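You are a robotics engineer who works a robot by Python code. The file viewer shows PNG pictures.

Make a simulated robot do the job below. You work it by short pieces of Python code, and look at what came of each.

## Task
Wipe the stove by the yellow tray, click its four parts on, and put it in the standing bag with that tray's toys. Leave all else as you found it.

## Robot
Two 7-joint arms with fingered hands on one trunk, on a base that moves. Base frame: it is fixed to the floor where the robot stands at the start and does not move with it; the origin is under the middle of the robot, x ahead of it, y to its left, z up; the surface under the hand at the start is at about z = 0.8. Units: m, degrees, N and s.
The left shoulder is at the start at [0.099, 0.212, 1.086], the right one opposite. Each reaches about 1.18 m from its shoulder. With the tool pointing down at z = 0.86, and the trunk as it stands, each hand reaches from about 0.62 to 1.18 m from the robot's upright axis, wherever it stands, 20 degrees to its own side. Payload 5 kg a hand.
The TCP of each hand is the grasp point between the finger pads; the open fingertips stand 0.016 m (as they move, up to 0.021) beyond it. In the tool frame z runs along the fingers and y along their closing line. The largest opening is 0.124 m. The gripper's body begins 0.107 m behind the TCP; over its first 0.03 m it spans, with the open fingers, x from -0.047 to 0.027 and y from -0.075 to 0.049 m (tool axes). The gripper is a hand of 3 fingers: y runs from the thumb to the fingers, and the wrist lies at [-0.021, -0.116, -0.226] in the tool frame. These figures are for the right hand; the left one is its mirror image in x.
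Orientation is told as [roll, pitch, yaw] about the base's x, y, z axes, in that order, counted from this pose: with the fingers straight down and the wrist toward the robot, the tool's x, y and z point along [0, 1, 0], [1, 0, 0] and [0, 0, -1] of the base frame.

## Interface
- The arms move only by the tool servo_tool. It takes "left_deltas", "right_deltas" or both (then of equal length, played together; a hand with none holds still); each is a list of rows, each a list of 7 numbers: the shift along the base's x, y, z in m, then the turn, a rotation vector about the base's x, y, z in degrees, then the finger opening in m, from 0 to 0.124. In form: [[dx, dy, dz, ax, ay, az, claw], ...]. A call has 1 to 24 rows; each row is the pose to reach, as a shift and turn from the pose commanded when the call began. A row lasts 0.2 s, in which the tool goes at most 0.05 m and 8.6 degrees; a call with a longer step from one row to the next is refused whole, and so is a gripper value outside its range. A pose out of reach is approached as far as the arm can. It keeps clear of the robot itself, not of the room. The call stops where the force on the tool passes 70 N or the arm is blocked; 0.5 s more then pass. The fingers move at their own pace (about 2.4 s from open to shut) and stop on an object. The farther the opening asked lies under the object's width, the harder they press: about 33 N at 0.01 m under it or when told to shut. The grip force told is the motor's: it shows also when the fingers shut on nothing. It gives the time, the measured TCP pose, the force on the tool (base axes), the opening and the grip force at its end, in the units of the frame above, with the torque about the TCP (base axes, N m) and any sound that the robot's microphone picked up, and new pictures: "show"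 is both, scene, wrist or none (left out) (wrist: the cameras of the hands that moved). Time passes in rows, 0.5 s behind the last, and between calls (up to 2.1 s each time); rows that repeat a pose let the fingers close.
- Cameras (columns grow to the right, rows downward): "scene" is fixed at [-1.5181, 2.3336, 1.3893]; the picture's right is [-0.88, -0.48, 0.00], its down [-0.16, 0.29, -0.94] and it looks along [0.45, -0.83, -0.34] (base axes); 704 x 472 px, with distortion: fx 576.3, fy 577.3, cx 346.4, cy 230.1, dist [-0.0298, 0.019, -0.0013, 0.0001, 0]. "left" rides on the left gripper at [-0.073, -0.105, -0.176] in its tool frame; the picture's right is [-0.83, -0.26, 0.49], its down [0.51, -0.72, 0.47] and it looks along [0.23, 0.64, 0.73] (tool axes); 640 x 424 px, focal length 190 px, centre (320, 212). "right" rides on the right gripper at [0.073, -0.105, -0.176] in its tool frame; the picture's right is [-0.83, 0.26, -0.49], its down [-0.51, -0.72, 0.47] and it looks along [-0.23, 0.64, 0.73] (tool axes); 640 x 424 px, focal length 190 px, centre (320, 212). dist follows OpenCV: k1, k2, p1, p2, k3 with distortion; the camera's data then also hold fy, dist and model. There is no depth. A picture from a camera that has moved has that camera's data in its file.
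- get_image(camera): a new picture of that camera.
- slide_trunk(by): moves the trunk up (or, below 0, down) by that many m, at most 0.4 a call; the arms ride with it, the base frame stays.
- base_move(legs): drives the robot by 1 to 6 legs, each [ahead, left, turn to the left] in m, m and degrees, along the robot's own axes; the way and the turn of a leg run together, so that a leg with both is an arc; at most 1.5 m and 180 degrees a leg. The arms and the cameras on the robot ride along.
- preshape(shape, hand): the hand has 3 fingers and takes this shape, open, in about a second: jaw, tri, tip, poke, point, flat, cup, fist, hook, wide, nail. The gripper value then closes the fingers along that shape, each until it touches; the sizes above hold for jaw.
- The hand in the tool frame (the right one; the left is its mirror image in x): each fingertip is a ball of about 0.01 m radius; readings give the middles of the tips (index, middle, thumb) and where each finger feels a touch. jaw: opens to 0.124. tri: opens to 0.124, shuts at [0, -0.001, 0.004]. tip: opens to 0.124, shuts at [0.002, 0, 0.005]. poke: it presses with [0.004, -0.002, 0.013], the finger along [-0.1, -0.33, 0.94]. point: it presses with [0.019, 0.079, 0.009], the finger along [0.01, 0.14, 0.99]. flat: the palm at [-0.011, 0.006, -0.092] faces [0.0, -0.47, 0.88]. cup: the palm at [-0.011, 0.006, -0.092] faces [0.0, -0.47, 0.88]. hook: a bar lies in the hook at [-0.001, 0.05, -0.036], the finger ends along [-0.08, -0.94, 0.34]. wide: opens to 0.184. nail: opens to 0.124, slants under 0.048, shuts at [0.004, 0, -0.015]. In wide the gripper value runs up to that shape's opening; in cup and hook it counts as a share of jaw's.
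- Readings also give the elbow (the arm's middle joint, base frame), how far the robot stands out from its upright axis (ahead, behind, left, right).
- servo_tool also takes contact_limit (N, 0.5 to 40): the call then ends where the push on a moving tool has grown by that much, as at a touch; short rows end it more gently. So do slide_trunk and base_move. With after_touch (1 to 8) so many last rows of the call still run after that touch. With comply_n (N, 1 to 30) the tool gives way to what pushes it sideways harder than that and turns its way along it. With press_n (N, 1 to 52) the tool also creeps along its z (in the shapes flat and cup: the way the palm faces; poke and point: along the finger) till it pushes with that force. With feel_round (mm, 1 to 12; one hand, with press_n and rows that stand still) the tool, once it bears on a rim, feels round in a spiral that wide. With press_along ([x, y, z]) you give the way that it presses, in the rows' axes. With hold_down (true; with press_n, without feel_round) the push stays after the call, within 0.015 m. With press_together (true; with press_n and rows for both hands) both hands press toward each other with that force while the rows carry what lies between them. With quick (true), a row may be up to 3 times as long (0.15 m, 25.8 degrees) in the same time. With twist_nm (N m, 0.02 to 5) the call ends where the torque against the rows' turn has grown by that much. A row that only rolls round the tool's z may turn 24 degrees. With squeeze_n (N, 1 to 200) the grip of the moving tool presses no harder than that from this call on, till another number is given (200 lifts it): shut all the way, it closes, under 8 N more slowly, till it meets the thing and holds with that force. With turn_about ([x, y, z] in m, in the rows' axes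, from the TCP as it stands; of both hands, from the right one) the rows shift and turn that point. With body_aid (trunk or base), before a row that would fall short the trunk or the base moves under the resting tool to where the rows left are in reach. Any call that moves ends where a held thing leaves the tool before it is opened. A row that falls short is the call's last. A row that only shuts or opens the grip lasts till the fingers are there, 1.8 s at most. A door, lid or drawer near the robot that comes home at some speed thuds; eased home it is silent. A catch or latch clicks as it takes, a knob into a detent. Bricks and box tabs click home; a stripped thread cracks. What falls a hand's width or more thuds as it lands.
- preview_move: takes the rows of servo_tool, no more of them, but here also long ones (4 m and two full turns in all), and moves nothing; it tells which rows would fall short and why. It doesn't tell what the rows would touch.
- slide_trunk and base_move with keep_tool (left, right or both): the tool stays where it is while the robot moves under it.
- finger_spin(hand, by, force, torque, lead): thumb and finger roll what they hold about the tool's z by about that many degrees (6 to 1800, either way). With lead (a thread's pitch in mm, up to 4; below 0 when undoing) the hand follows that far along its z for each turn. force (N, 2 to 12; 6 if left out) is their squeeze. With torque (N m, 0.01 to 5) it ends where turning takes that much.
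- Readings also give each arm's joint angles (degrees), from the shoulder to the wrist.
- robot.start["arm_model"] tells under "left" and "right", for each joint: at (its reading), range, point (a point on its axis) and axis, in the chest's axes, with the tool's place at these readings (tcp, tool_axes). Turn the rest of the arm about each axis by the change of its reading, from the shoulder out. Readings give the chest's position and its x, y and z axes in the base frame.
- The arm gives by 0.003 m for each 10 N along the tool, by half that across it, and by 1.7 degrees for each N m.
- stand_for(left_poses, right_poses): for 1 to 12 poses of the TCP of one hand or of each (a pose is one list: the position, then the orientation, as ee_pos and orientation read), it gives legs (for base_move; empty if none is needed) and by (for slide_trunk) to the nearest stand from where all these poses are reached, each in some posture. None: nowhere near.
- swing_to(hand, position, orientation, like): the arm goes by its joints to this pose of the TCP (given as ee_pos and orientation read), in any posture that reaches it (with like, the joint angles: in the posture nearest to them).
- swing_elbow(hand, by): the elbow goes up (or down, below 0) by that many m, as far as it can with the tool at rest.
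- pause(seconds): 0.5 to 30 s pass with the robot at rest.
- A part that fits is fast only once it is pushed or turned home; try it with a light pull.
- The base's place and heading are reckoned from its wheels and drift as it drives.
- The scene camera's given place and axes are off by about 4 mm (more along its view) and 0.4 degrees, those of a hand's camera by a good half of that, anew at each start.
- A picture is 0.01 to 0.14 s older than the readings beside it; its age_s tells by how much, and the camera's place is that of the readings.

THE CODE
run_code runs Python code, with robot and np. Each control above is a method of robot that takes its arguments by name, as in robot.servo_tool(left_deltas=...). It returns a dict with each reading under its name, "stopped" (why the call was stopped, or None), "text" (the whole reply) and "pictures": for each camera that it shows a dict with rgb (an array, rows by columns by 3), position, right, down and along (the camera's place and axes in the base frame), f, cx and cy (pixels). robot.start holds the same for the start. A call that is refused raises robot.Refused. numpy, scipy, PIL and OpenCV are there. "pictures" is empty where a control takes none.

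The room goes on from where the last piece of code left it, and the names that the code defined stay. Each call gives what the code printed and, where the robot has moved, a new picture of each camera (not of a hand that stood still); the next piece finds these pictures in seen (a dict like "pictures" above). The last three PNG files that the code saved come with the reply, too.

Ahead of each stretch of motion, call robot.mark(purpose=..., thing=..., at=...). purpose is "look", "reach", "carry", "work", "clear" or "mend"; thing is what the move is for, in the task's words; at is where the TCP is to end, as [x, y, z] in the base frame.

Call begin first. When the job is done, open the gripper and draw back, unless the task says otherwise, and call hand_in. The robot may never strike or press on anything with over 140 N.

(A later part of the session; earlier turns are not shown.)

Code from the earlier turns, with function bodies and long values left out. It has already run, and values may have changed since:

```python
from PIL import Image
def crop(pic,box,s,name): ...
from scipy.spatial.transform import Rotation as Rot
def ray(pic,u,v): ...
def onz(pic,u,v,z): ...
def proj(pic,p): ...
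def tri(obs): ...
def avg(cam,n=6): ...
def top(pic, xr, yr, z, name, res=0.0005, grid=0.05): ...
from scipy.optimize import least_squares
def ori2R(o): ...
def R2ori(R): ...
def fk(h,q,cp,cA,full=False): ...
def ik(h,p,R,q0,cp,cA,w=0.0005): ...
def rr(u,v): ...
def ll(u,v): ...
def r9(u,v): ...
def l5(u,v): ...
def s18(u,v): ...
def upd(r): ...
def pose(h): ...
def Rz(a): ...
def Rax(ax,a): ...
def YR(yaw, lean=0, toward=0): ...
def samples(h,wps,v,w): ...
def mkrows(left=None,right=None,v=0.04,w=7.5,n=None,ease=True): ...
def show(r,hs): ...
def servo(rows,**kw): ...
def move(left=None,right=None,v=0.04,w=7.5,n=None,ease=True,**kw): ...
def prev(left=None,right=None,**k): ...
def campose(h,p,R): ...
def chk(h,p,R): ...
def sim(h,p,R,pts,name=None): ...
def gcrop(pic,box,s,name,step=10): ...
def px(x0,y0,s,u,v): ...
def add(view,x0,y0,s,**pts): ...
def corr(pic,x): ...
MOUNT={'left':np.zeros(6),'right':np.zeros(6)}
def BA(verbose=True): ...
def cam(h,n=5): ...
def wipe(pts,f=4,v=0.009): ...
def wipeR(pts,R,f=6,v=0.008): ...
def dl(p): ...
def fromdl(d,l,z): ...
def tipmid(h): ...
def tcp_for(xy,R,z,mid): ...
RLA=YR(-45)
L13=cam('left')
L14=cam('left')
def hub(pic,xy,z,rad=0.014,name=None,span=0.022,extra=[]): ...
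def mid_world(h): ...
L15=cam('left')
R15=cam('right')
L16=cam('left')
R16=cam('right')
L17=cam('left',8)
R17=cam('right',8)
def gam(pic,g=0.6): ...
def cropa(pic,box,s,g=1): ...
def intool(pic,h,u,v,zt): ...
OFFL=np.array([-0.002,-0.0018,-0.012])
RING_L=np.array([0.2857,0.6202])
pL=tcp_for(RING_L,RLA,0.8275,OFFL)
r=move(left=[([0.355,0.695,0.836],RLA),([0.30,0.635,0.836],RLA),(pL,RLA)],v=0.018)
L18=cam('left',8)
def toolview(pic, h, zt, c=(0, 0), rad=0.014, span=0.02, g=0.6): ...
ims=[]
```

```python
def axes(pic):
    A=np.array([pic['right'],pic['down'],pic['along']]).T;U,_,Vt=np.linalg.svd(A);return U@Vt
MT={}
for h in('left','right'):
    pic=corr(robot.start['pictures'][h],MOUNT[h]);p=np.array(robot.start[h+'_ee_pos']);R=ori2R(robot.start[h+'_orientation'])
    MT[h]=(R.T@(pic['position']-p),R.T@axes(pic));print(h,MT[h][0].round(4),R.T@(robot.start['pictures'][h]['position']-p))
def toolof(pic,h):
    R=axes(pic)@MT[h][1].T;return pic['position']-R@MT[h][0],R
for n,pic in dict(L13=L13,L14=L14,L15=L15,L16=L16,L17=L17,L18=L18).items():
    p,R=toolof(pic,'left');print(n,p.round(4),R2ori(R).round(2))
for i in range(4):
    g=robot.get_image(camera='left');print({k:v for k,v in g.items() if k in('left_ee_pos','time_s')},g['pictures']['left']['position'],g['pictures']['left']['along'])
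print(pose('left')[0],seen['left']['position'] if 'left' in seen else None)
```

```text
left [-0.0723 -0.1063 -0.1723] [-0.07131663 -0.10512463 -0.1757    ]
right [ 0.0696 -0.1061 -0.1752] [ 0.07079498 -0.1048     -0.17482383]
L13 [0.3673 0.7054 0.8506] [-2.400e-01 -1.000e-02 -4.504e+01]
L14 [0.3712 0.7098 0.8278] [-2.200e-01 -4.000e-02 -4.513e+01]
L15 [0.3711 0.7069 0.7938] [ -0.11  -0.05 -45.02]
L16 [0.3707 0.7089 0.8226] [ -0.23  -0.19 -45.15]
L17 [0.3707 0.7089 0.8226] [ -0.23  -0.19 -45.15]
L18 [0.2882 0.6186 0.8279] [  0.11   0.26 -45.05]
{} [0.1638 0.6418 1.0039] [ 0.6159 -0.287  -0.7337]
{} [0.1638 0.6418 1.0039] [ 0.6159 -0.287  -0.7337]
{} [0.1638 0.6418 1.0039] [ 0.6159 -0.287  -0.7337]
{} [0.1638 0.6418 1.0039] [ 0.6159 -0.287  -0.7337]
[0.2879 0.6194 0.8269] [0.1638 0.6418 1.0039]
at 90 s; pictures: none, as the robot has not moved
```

```python
NOM={'left':np.array([-0.073,-0.105,-0.176]),'right':np.array([0.073,-0.105,-0.176])}
for h in('left','right'):
    raw=robot.start['pictures'][h];R=ori2R(robot.start[h+'_orientation']);A=R.T@axes(raw)
    c=corr(dict(raw,position=NOM[h],right=A[:,0],down=A[:,1],along=A[:,2]),MOUNT[h]);MT[h]=(c['position'],axes(c))
def toolcam(pic,h):
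    c=dict(pic);c['position']=MT[h][0];c['right'],c['down'],c['along']=MT[h][1].T;return c
print(intool(L18,'left',*px(293,225,12,219,275),-0.011),onz(toolcam(L18,'left'),*px(293,225,12,219,275),-0.011))
def tv(pic,h,zt,c=(0,0),rad=0.014,span=0.02,g=0.6):
    # tool-frame view: up=+x_tool, left=+y_tool (mirrored), plane z_tool=zt
    return hub(gam(toolcam(pic,h),g/0.7),c,zt,rad,span=span)
print(toolof(L15,'left')[0],toolof(L18,'left')[0])
Image.fromarray(np.hstack([tv(L15,'left',-0.0145),tv(L18,'left',-0.011)])).save('a.png')
```

```text
[ 0.00116841  0.00011847 -0.011     ] [-0.0004715  -0.00097609 -0.011     ]
[0.3722161  0.70819739 0.79354222] [0.28932025 0.61987029 0.82756579]
at 90 s; pictures: a.png
```

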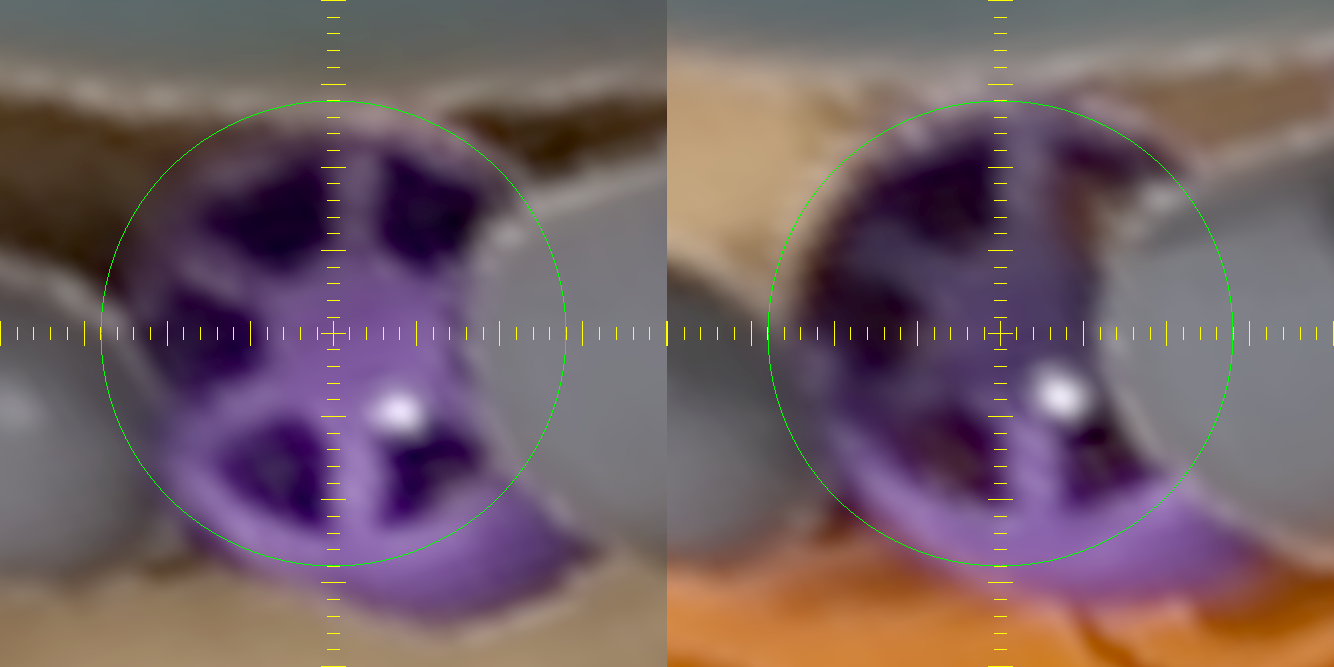

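```python
robot.mark(purpose='work',thing='click the burner on',at=[0.288,0.617,0.811])
d=np.array([-0.0006,-0.0024,-0.009])
r=servo({'left_deltas':[[d[0],d[1],d[2]*s,0,0,0,0] for s in (0.4,0.8,1)]})
L19=cam('left',8);print(toolof(L19,'left')[0])
Image.fromarray(np.hstack([hub(L19,[0.2873,0.6192],0.815,0.013,span=0.02),hub(L19,[0.2991,0.5749],0.815,0.013,span=0.02)])).save('b.png')
r=servo({'left_deltas':[[0,0,0,0,0,0,0]]*7},press_n=4,press_along=[0,0,-1])
print(r['left_fingertips'])
L20=cam('left',8);print(toolof(L20,'left')[0])
gcrop(gam(L20,0.8),(280,190,380,300),9,'a.png')
top(L20,(0.23,0.33),(0.535,0.675),0.815,'c.png',res=0.000125,grid=0.01)
```

```text
t 91.3 stopped: None
  left [0.2891, 0.6162, 0.819] [0.2, 0.2, -45.1] F [0.2, -0.1, -0.9] T [-0.04, 0.02, 0.03] open 0.0188 grip 6.8 elbow [-0.1266, 0.9607, 1.1537] q [-39.8, 134.0, 68.1, 111.0, 99.6, -39.1, -8.0]
  > left_touch: [[0.0008, 0.0115, -0.0076], -, [-0.0008, -0.0162, -0.0068]]
  > right_touch: [[0.0032, 0.0116, -0.0102], -, [0.0037, -0.0162, -0.0064]]
  > left joints allow a turn about the tool's z of: [70.0, -100.0]
[0.28882092 0.61534965 0.81856812]
t 92.9 stopped: None
  left [0.2879, 0.6158, 0.8175] [0.2, 0.2, -45.1] F [-0.2, 0.4, 4.2] T [-0.02, 0.0, 0.01] open 0.0196 grip 7.1 elbow [-0.1308, 0.9592, 1.1498] q [-39.9, 134.1, 68.0, 111.0, 99.5, -38.9, -7.9]
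  > left_mean force: [-0.41, 0.43, 2.83]
  > left_touch: [[-0.0005, 0.0116, -0.0077], -, [-0.0005, -0.016, -0.0088]]
  > right_mean force: [0.04, -0.16, -0.08]
  > right_touch: [[0.003, 0.0108, -0.0109], -, [0.0037, -0.0164, -0.0059]]
  > left joints allow a turn about the tool's z of: [70.0, -100.0]
[[-0.0049, 0.0177, -0.0149], [0.0121, -0.0032, -0.0709], [-0.0026, -0.0227, -0.0158]]
[0.28857311 0.61565296 0.8181685 ]
at 93 s; pictures: scene, left, b.png, a.png, c.png
```

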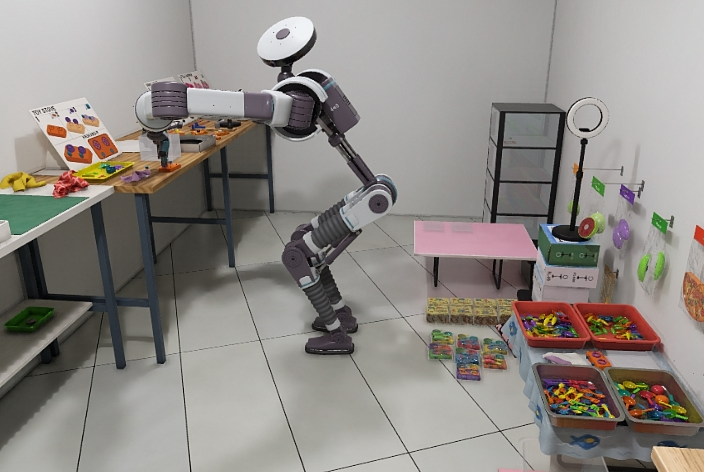

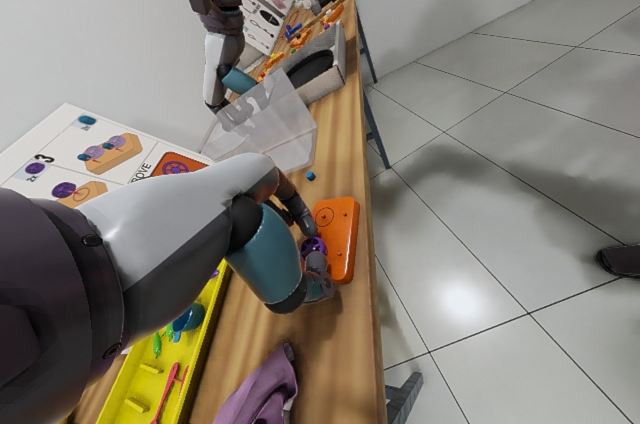

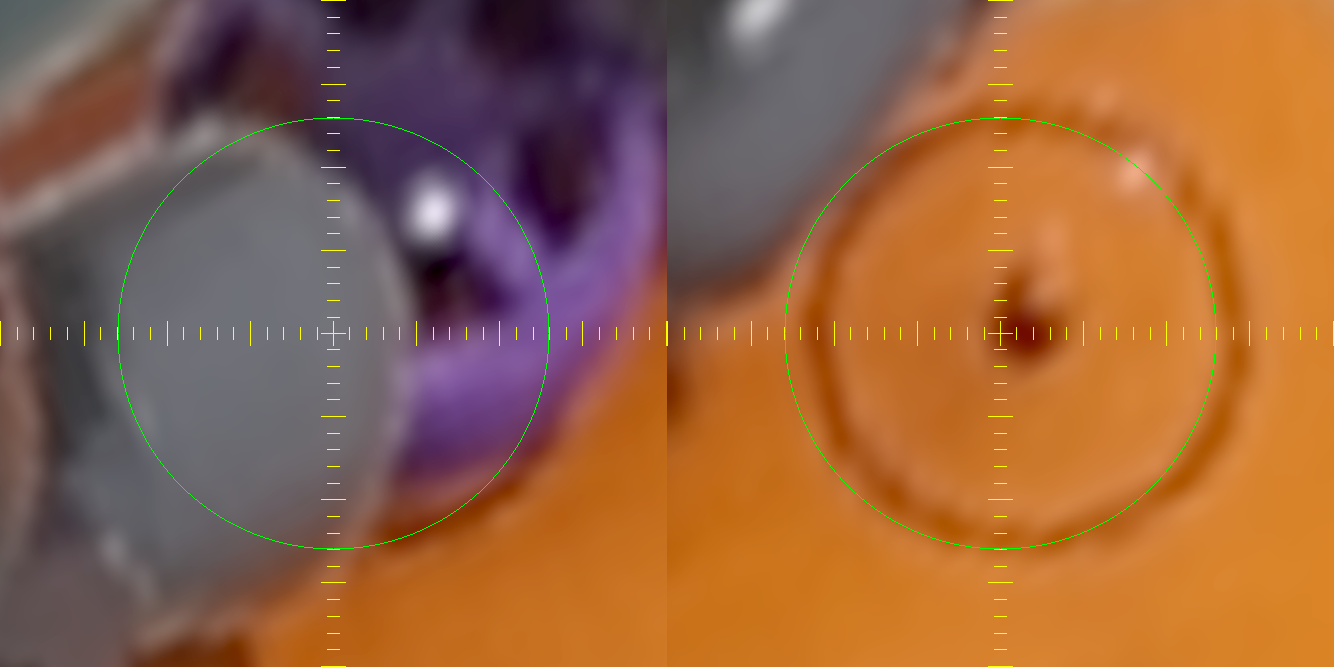

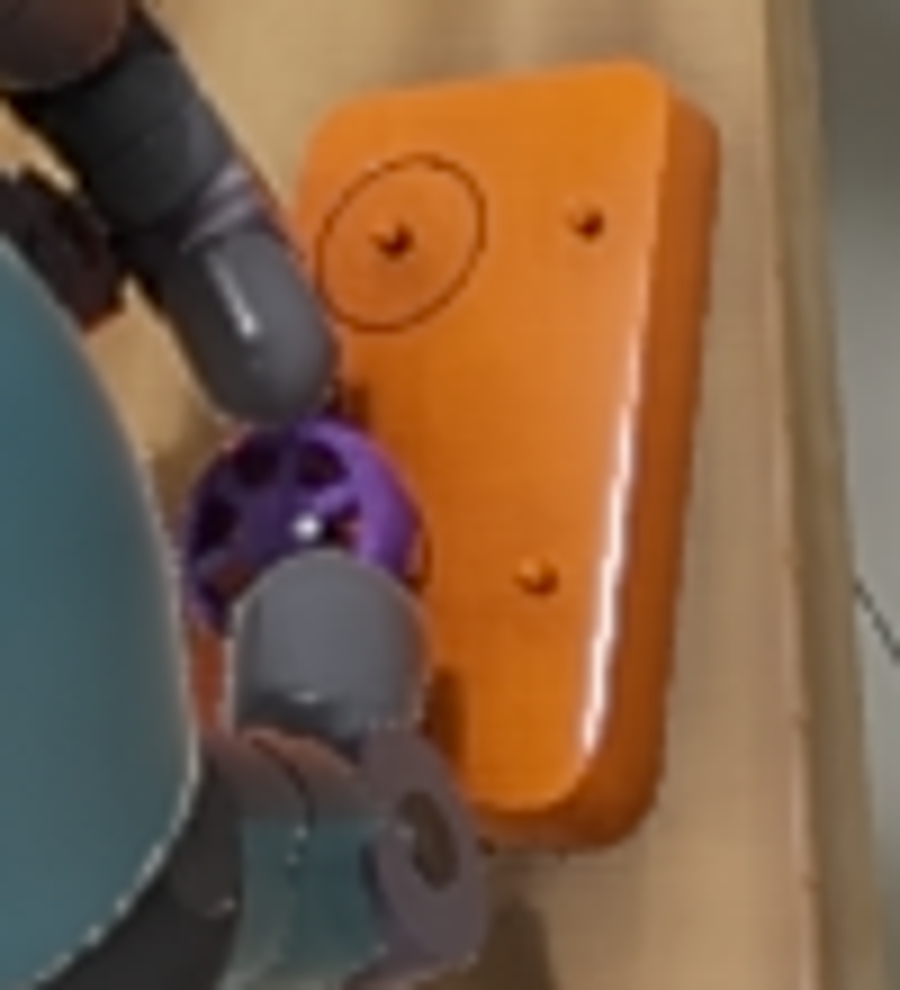

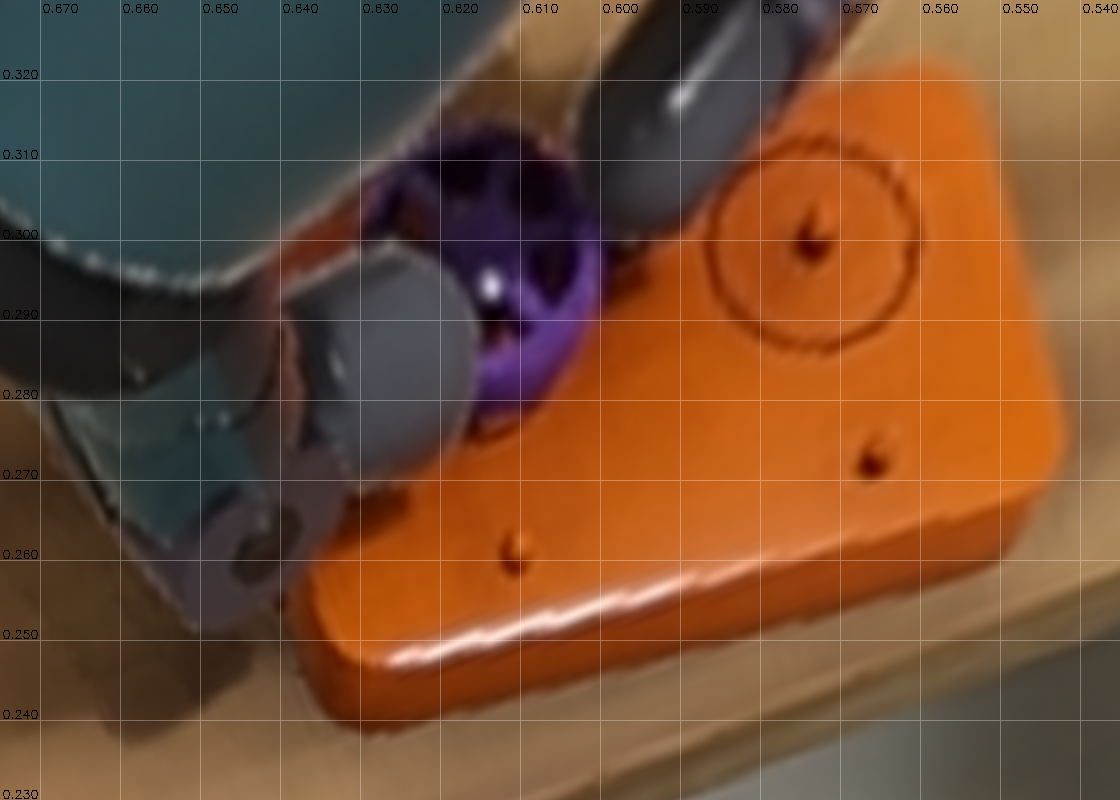

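```python
r=servo({'left_deltas':[[0,0,0,0,0,0,0]]*4},press_n=14,press_along=[0,0,-1],feel_round=2.5)
print(r['left_fingertips'])
L21=cam('left',8);print(toolof(L21,'left')[0])
gcrop(gam(L21,0.8),(280,190,380,300),9,'a.png')
top(L21,(0.23,0.33),(0.535,0.675),0.815,'c.png',res=0.000125,grid=0.01)
```

```text
t 109.6 stopped: None
  left [0.2875, 0.6162, 0.8133] [0.2, 0.2, -44.9] F [0.8, -1.2, 2.6] T [0.06, -0.01, -0.01] open 0.0187 grip 6.2 elbow [-0.1296, 0.9562, 1.1587] q [-38.7, 134.4, 66.2, 111.3, 99.8, -37.5, -7.8]
  > left_mean force: [-0.05, 0.14, 4.66]
  > left_touch: [[0.0009, 0.0112, -0.0095], -, [0.0003, -0.016, -0.0073]]
  > right_mean force: [-0.07, 0.04, 0.04]
  > right_touch: [[0.0029, 0.011, -0.0101], -, [0.0044, -0.0157, -0.0061]]
  > left joints allow a turn about the tool's z of: [70.0, -100.0]
  > the left tool went since the first touch: [-0.0012, -0.0005, -0.0023]
[[-0.0049, 0.0177, -0.0149], [0.0121, -0.0032, -0.0709], [-0.0026, -0.0227, -0.0158]]
[0.28724518 0.61602287 0.81379906]
at 110 s; pictures: scene, a.png, c.png
```

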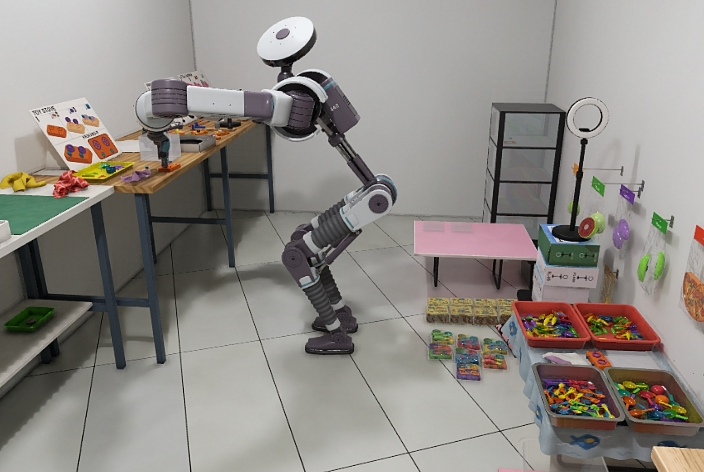

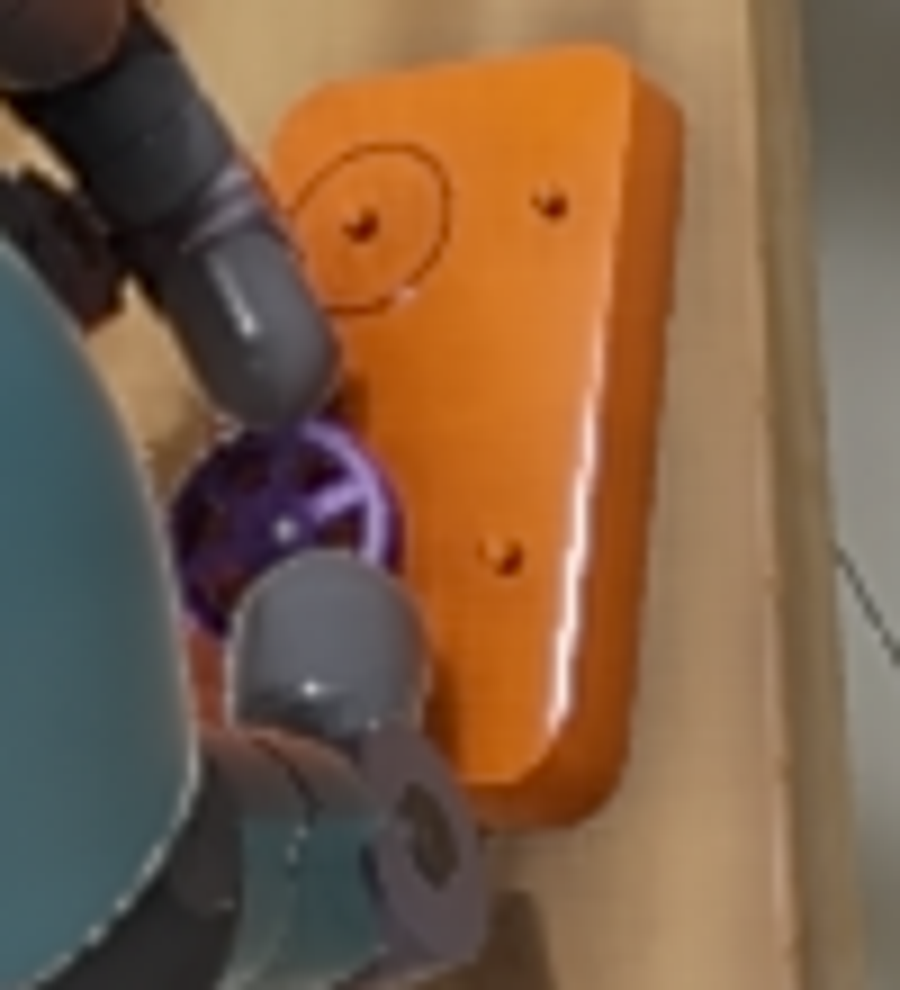

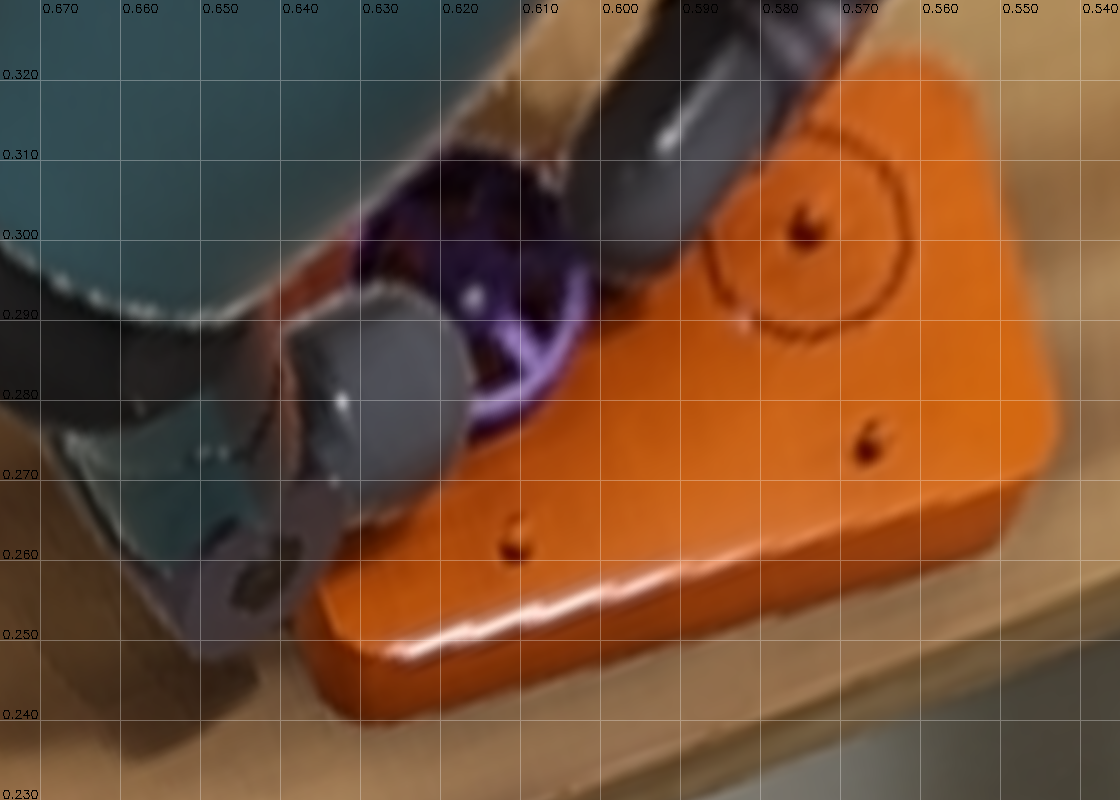

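```python
L21=cam('left',16)
Image.fromarray(np.hstack([cropa(p,(293,228,333,268),19,0.5) for p in(L20,L21)])).save('a.png')
Image.fromarray(np.hstack([cropa(L15,(293,228,333,268),19,0.6),cropa(L14,(307,235,347,275),19,0.6)])).save('b.png')
gcrop(avg('scene',12),(145,150,185,180),25,'c.png')
```

```text
at 110 s; pictures: a.png, b.png, c.png
```

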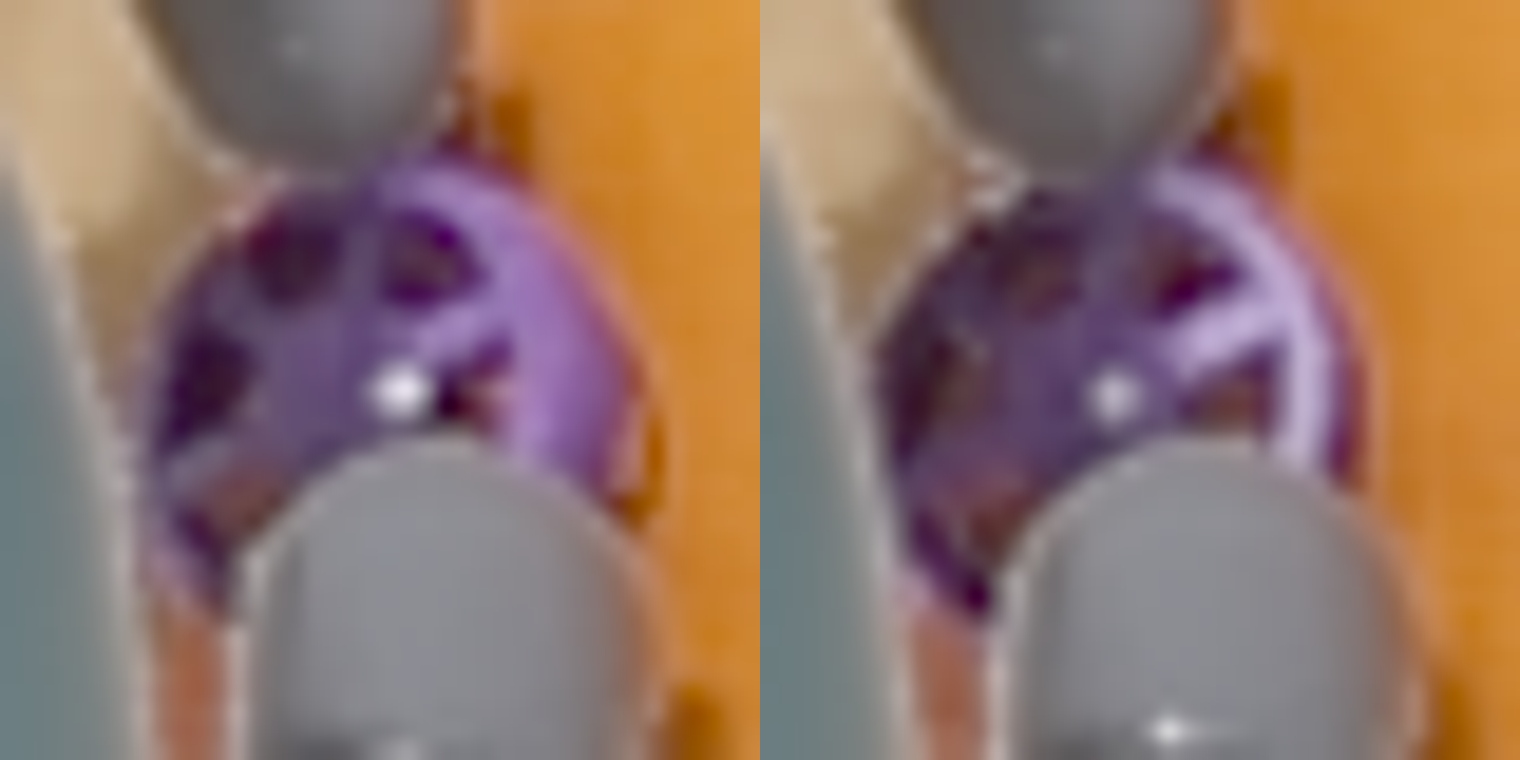

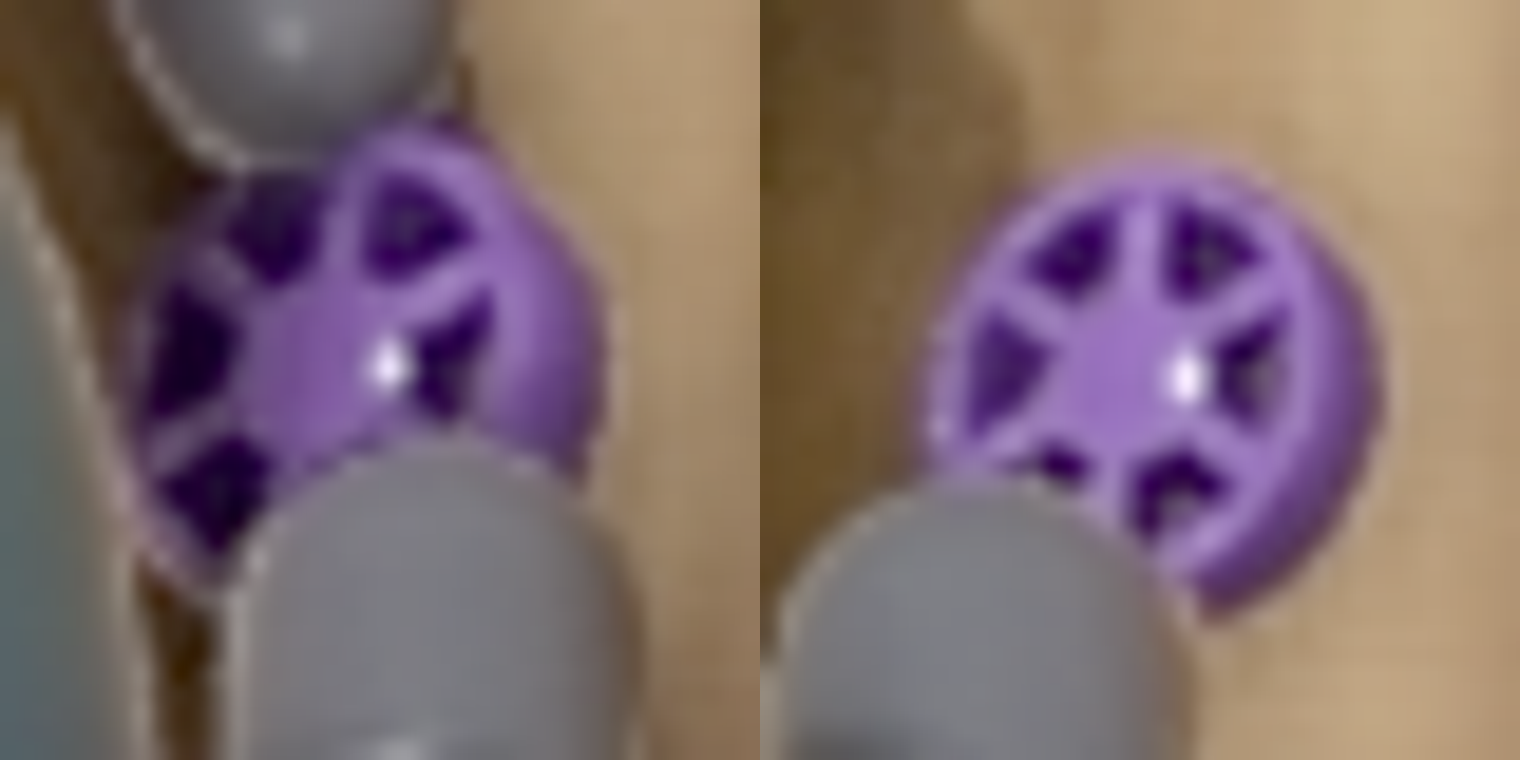

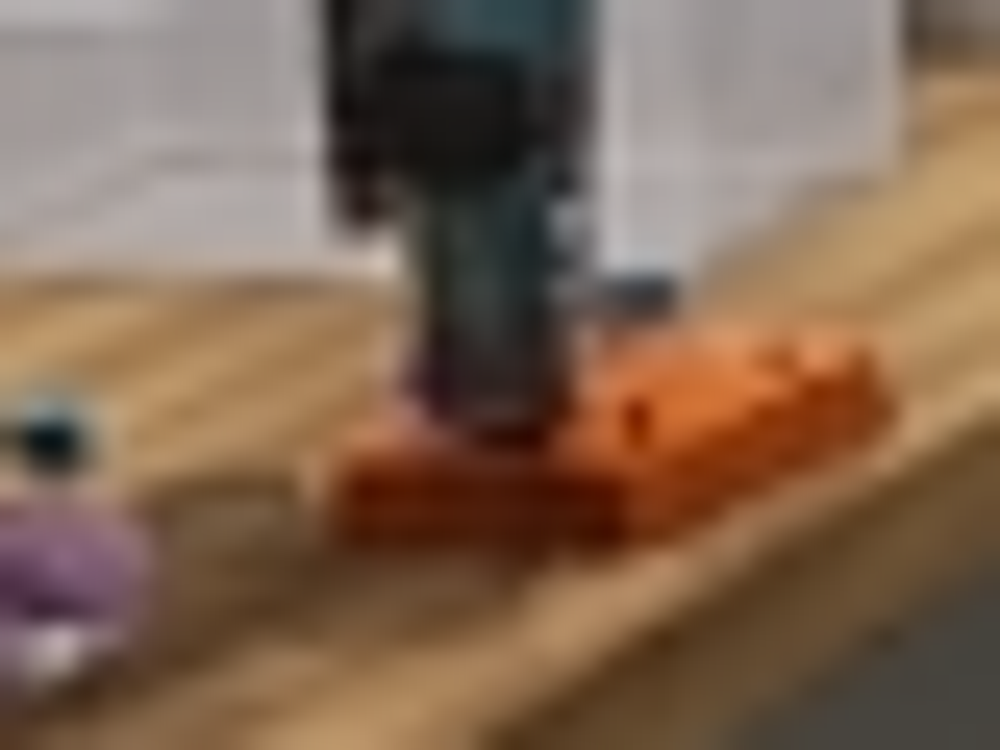

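```python
def fitb(pic,h,org,s,spk,rim,outer,hubpt,r=0.0123,ro=0.014,y0=None):
    tc=toolcam(pic,h);P=lambda uv:np.array(px(org[0],org[1],s,*uv))
    ang=np.linspace(0,2*np.pi,360)
    def model(x):
        R=Rot.from_rotvec([x[3],x[4],0]).as_matrix();return (lambda a,rr,dz=0:x[:3]*.001+np.stack([rr*np.cos(a),rr*np.sin(a),dz+0*a],-1)@R.T),R
    def f(x):
        m,R=model(x);res=[]
        for k,uv in spk.items(): res+=list(proj(tc,m(np.array(x[5]+k*np.pi/3),r))-P(uv))
        c=proj(tc,m(ang,r));res+=[np.linalg.norm(c-P(uv),axis=1).min() for uv in rim]
        c=proj(tc,m(ang,ro));res+=[np.linalg.norm(c-P(uv),axis=1).min() for uv in outer]
        res+=list(0.5*(proj(tc,x[:3]*.001)-P(hubpt)))
        if y0 is not None: res.append((x[1]-y0)/1.0)
        return res
    best=min((least_squares(f,[0,-2,-12,0,0,a]) for a in np.arange(0,6.28,0.8)),key=lambda s:s.cost)
    x=best.x;m,R=model(x);print('top centre',x[:3].round(1),'tilt',np.degrees(x[3:5]).round(1),'socket mouth',(x[:3]+R@[0,0,8.5]).round(1),'rms',np.sqrt(np.mean(best.fun**2)).round(2));return x
for sg in(1,-1):
    fitb(L15,'left',(293,228),19,{0:(355,155),sg:(505,245),-sg:(200,240),-2*sg:(150,475)},[(420,148),(515,330)],[(130,380),(150,560),(210,605)],(320,365),y0=-1.5)
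    fitb(L20,'left',(293,228),19,{0:(372,195),sg:(520,295),-sg:(215,280),-2*sg:(162,495)},[(430,190),(535,380)],[(140,420),(160,580),(215,615),(175,280)],(335,385),y0=-2.4)
    fitb(L21,'left',(293,228),19,{0:(365,190),sg:(528,300),-sg:(200,280),-2*sg:(140,505)},[(410,190),(480,232),(548,400),(537,455)],[(115,400),(150,590),(215,625),(150,290)],(335,390),y0=-2.4)
for pic,ring in((L20,[0.2874,0.6178]),(L21,[0.2887,0.6187])):
    p,R=toolof(pic,'left');print('peg top in tool',(R.T@(np.r_[ring,0.820]-p)*1000).round(1))
```

```text
top centre [ -1.2  -1.7 -14.9] tilt [-1.2 -3.3] socket mouth [-1.7 -1.5 -6.4] rms 0.39
top centre [ -0.2  -2.3 -12. ] tilt [-3.5 -1.1] socket mouth [-0.3 -1.8 -3.5] rms 0.3
top centre [  0.1  -2.5 -11.9] tilt [-8.2  7.2] socket mouth [ 1.1 -1.3 -3.5] rms 0.3
top centre [ -1.2  -1.6 -14.9] tilt [177.9 -33.4] socket mouth [ -1.2  -1.5 -23.4] rms 0.43
top centre [ -0.3  -2.3 -11.1] tilt [ 80.9 -67.7] socket mouth [ -5.6  -8.6 -13.4] rms 0.4
top centre [ -1.5  -2.8 -17.7] tilt [33.4  7.1] socket mouth [ -0.5  -7.5 -10.6] rms 4.37
peg top in tool [ 0.7 -2.4 -1.8]
peg top in tool [ 2.9 -0.9 -6.2]
at 110 s; pictures: none, as the robot has not moved
```

```python
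robot.mark(purpose='work',thing='click the burner on',at=[0.290,0.617,0.811])
r=servo({'left_deltas':[[0.0024*s,0.0009*s,0,0,0,0,0] for s in (0.35,0.7,1,1)]},press_n=2.5,press_along=[0,0,-1])
print(r['left_fingertips'])
L22=cam('left',12);print(toolof(L22,'left')[0])
Image.fromarray(np.hstack([cropa(p,(293,228,333,268),19,0.5) for p in(L21,L22)])).save('a.png')
top(L22,(0.23,0.33),(0.535,0.675),0.815,'c.png',res=0.000125,grid=0.01)
```

```text
t 110.7 stopped: None
  left [0.2895, 0.6174, 0.8143] [0.1, 0.3, -44.9] F [-0.1, -1.2, 1.8] T [0.01, 0.01, -0.03] open 0.0188 grip 7.3 elbow [-0.1265, 0.9574, 1.1593] q [-38.8, 134.5, 66.2, 110.9, 100.1, -37.6, -8.2]
  > left_touch: [[-0.0004, 0.0118, -0.0076], -, [0.0001, -0.0158, -0.007]]
  > right_touch: [[0.0031, 0.011, -0.0103], -, [0.004, -0.0161, -0.0064]]
  > left joints allow a turn about the tool's z of: [70.0, -100.0]
[[-0.0049, 0.0177, -0.0149], [0.0121, -0.0032, -0.0709], [-0.0026, -0.0227, -0.0158]]
[0.28991847 0.61787973 0.81270098]
at 111 s; pictures: scene, a.png, c.png
```

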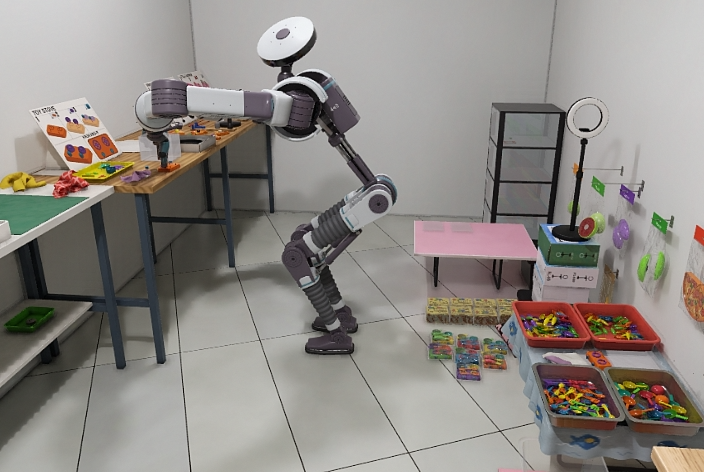

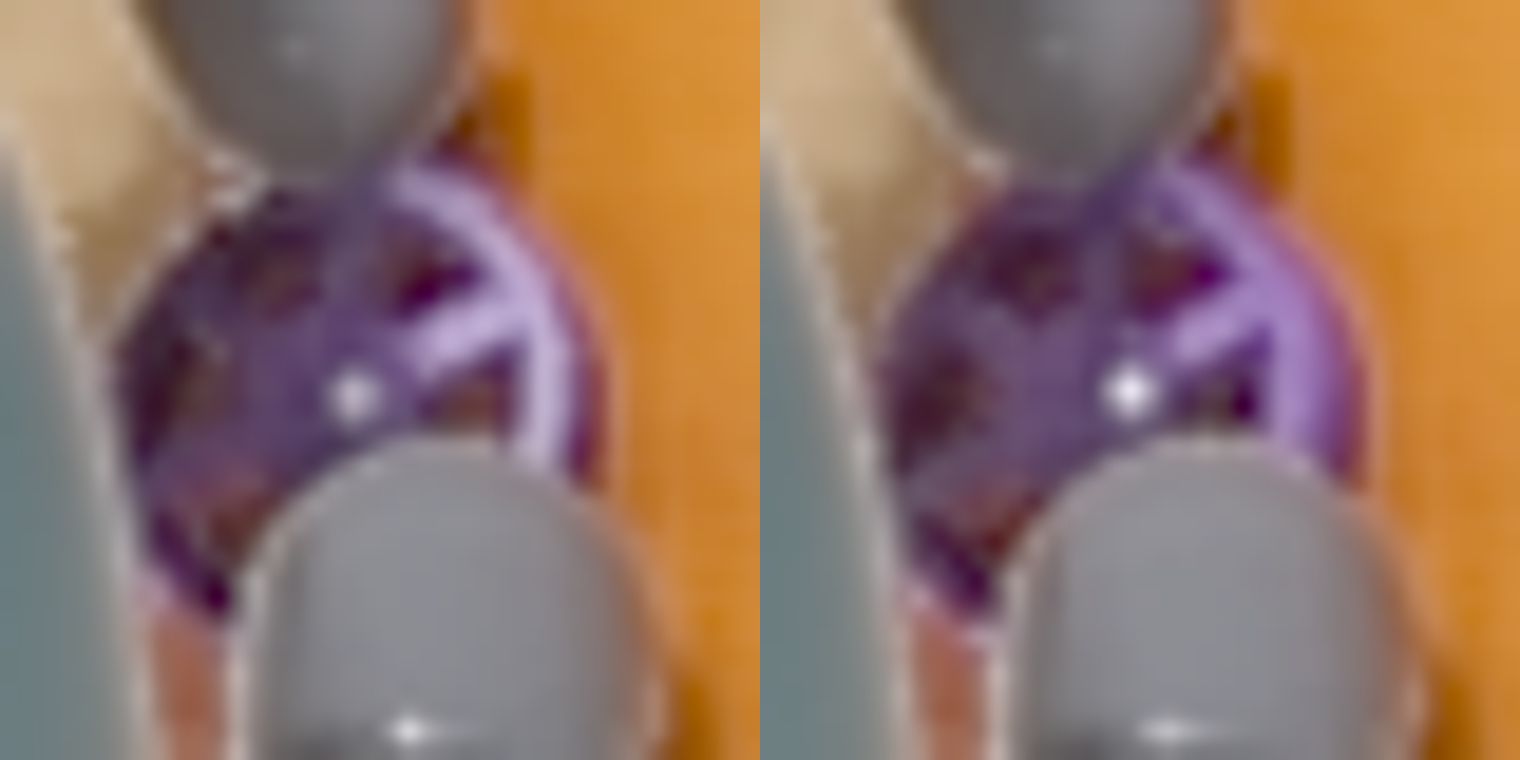

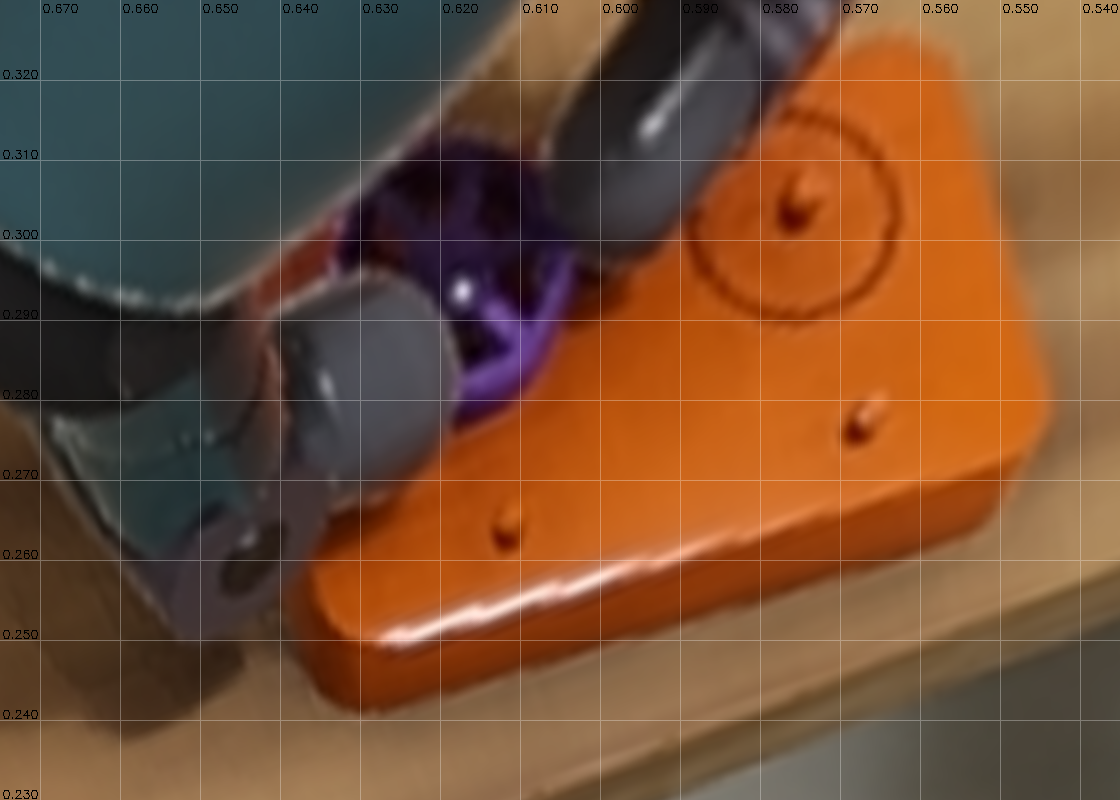

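```python
r=servo({'left_deltas':[[0,0,0,0,0,0,0]]*7},press_n=14,press_along=[0,0,-1],squeeze_n=10)
print(r['left_fingertips'])
L23=cam('left',12);print(toolof(L23,'left')[0])
Image.fromarray(np.hstack([cropa(p,(293,228,333,268),19,0.5) for p in(L22,L23)])).save('a.png')
top(L23,(0.23,0.33),(0.535,0.675),0.815,'c.png',res=0.000125,grid=0.01)
```

```text
t 112.3 stopped: None
  left [0.2895, 0.6156, 0.8108] [0.3, 0.3, -44.9] F [-2.2, 1.4, 12.6] T [0.13, 0.14, -0.04] open 0.0199 grip 10.3 elbow [-0.1268, 0.9575, 1.1568] q [-38.9, 134.7, 65.9, 110.8, 99.7, -37.3, -8.0]
  > left_mean force: [-1.39, 1.46, 10.97]
  > left_touch: [[-0.0005, 0.0104, -0.0085], -, [0.0011, -0.0151, -0.0094]]
  > right_mean force: [0.03, -0.03, 0.24]
  > right_touch: [[0.0021, 0.011, -0.0099], -, [0.0031, -0.0158, -0.0054]]
  > left joints allow a turn about the tool's z of: [70.0, -100.0]
  > heard: snap
[[-0.0051, 0.0183, -0.0135], [0.0121, -0.0032, -0.0709], [-0.003, -0.023, -0.0163]]
[0.289803   0.61759941 0.81002562]
at 112 s; pictures: scene, a.png, c.png
```

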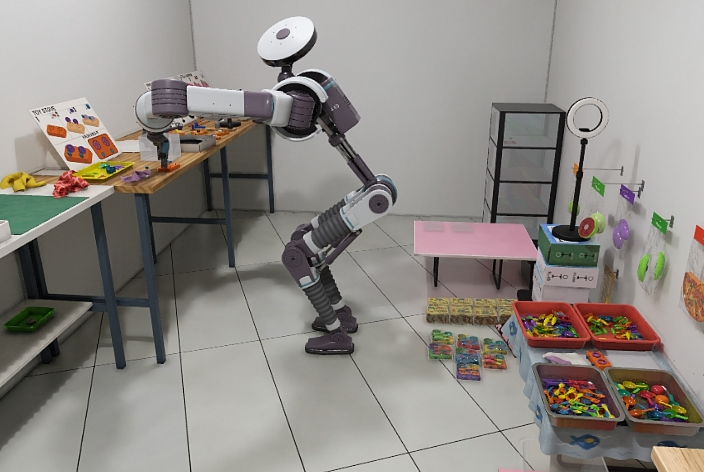

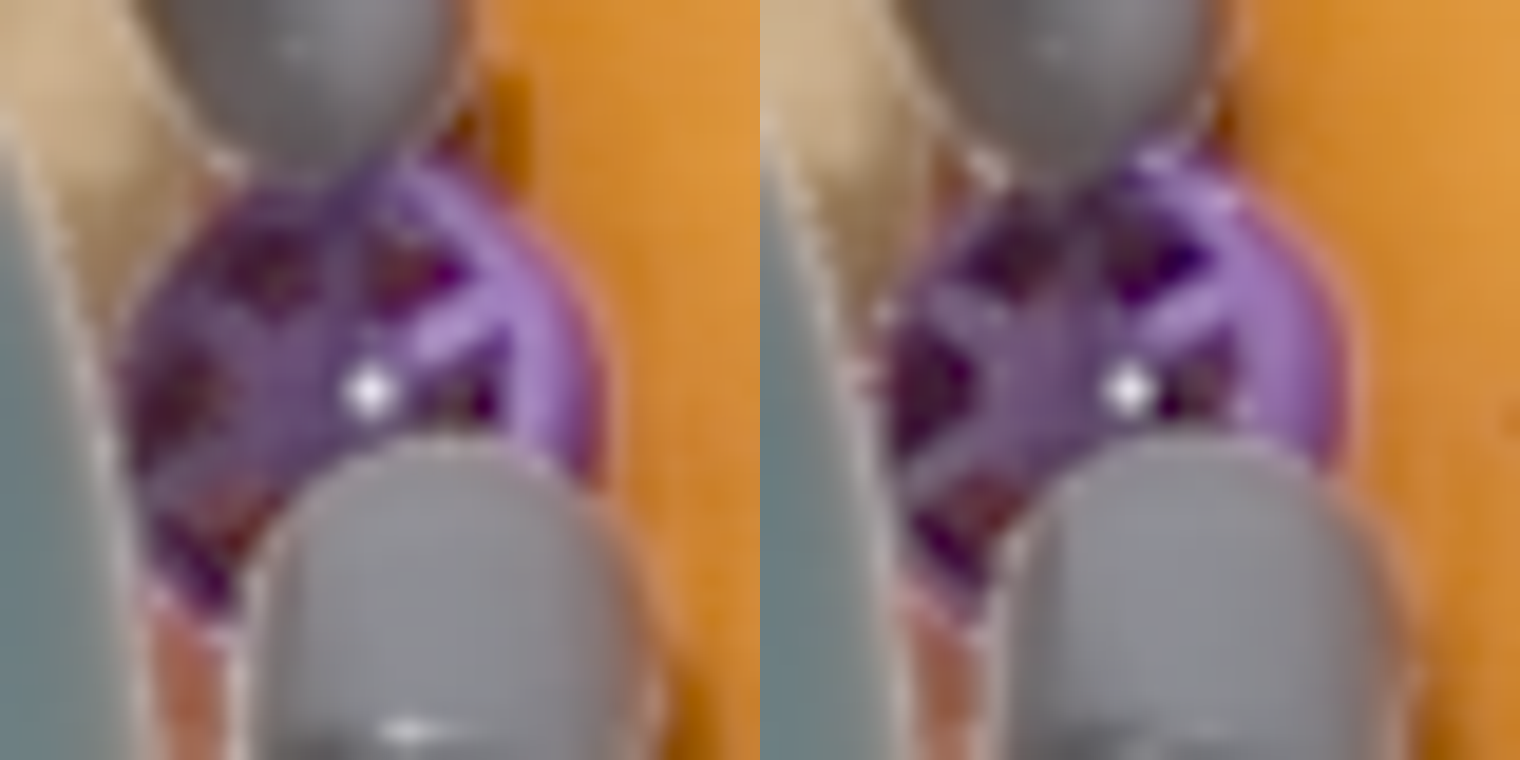

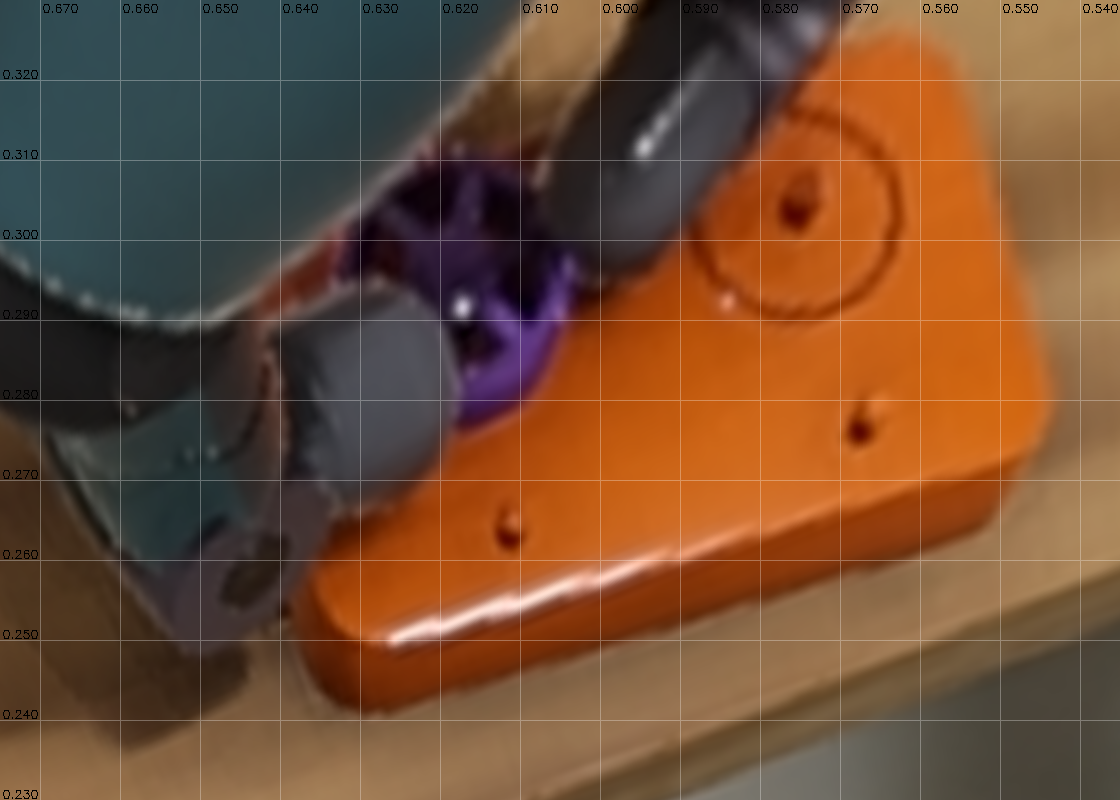

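```python
print(onz(toolcam(L23,'left'),*px(293,228,19,312,385),-0.0135))
robot.mark(purpose='work',thing='light pull on the burner',at=[0.2895,0.616,0.817])
r=servo({'left_deltas':[[0,0,z,0,0,0,0] for z in (0.003,0.006,0.009)]})
L24=cam('left',8);print(toolof(L24,'left')[0],r['left_fingertips'])
Image.fromarray(np.hstack([cropa(p,(285,185,365,295),9,0.8) for p in(L23,L24)])).save('a.png')
```

```text
[ 0.00052908 -0.00183959 -0.0135    ]
t 113.2 stopped: None
  left [0.2882, 0.6169, 0.8152] [0.1, 0.4, -45.0] F [1.3, 0.5, 0.7] T [0.04, 0.04, 0.02] open 0.0184 grip 9.5 elbow [-0.1284, 0.9579, 1.1592] q [-38.6, 134.5, 66.0, 111.0, 100.2, -37.6, -8.2]
  > left_touch: [[-0.0013, 0.0113, -0.0082], -, [0.0, -0.0148, -0.0075]]
  > right_touch: [[0.003, 0.0104, -0.01], -, [0.0044, -0.0157, -0.0063]]
  > left joints allow a turn about the tool's z of: [70.0, -100.0]
[0.28926328 0.61585762 0.81375239] [[-0.0051, 0.0183, -0.0135], [0.0121, -0.0032, -0.0709], [-0.0034, -0.0227, -0.017]]
at 113 s; pictures: scene, left, a.png
```

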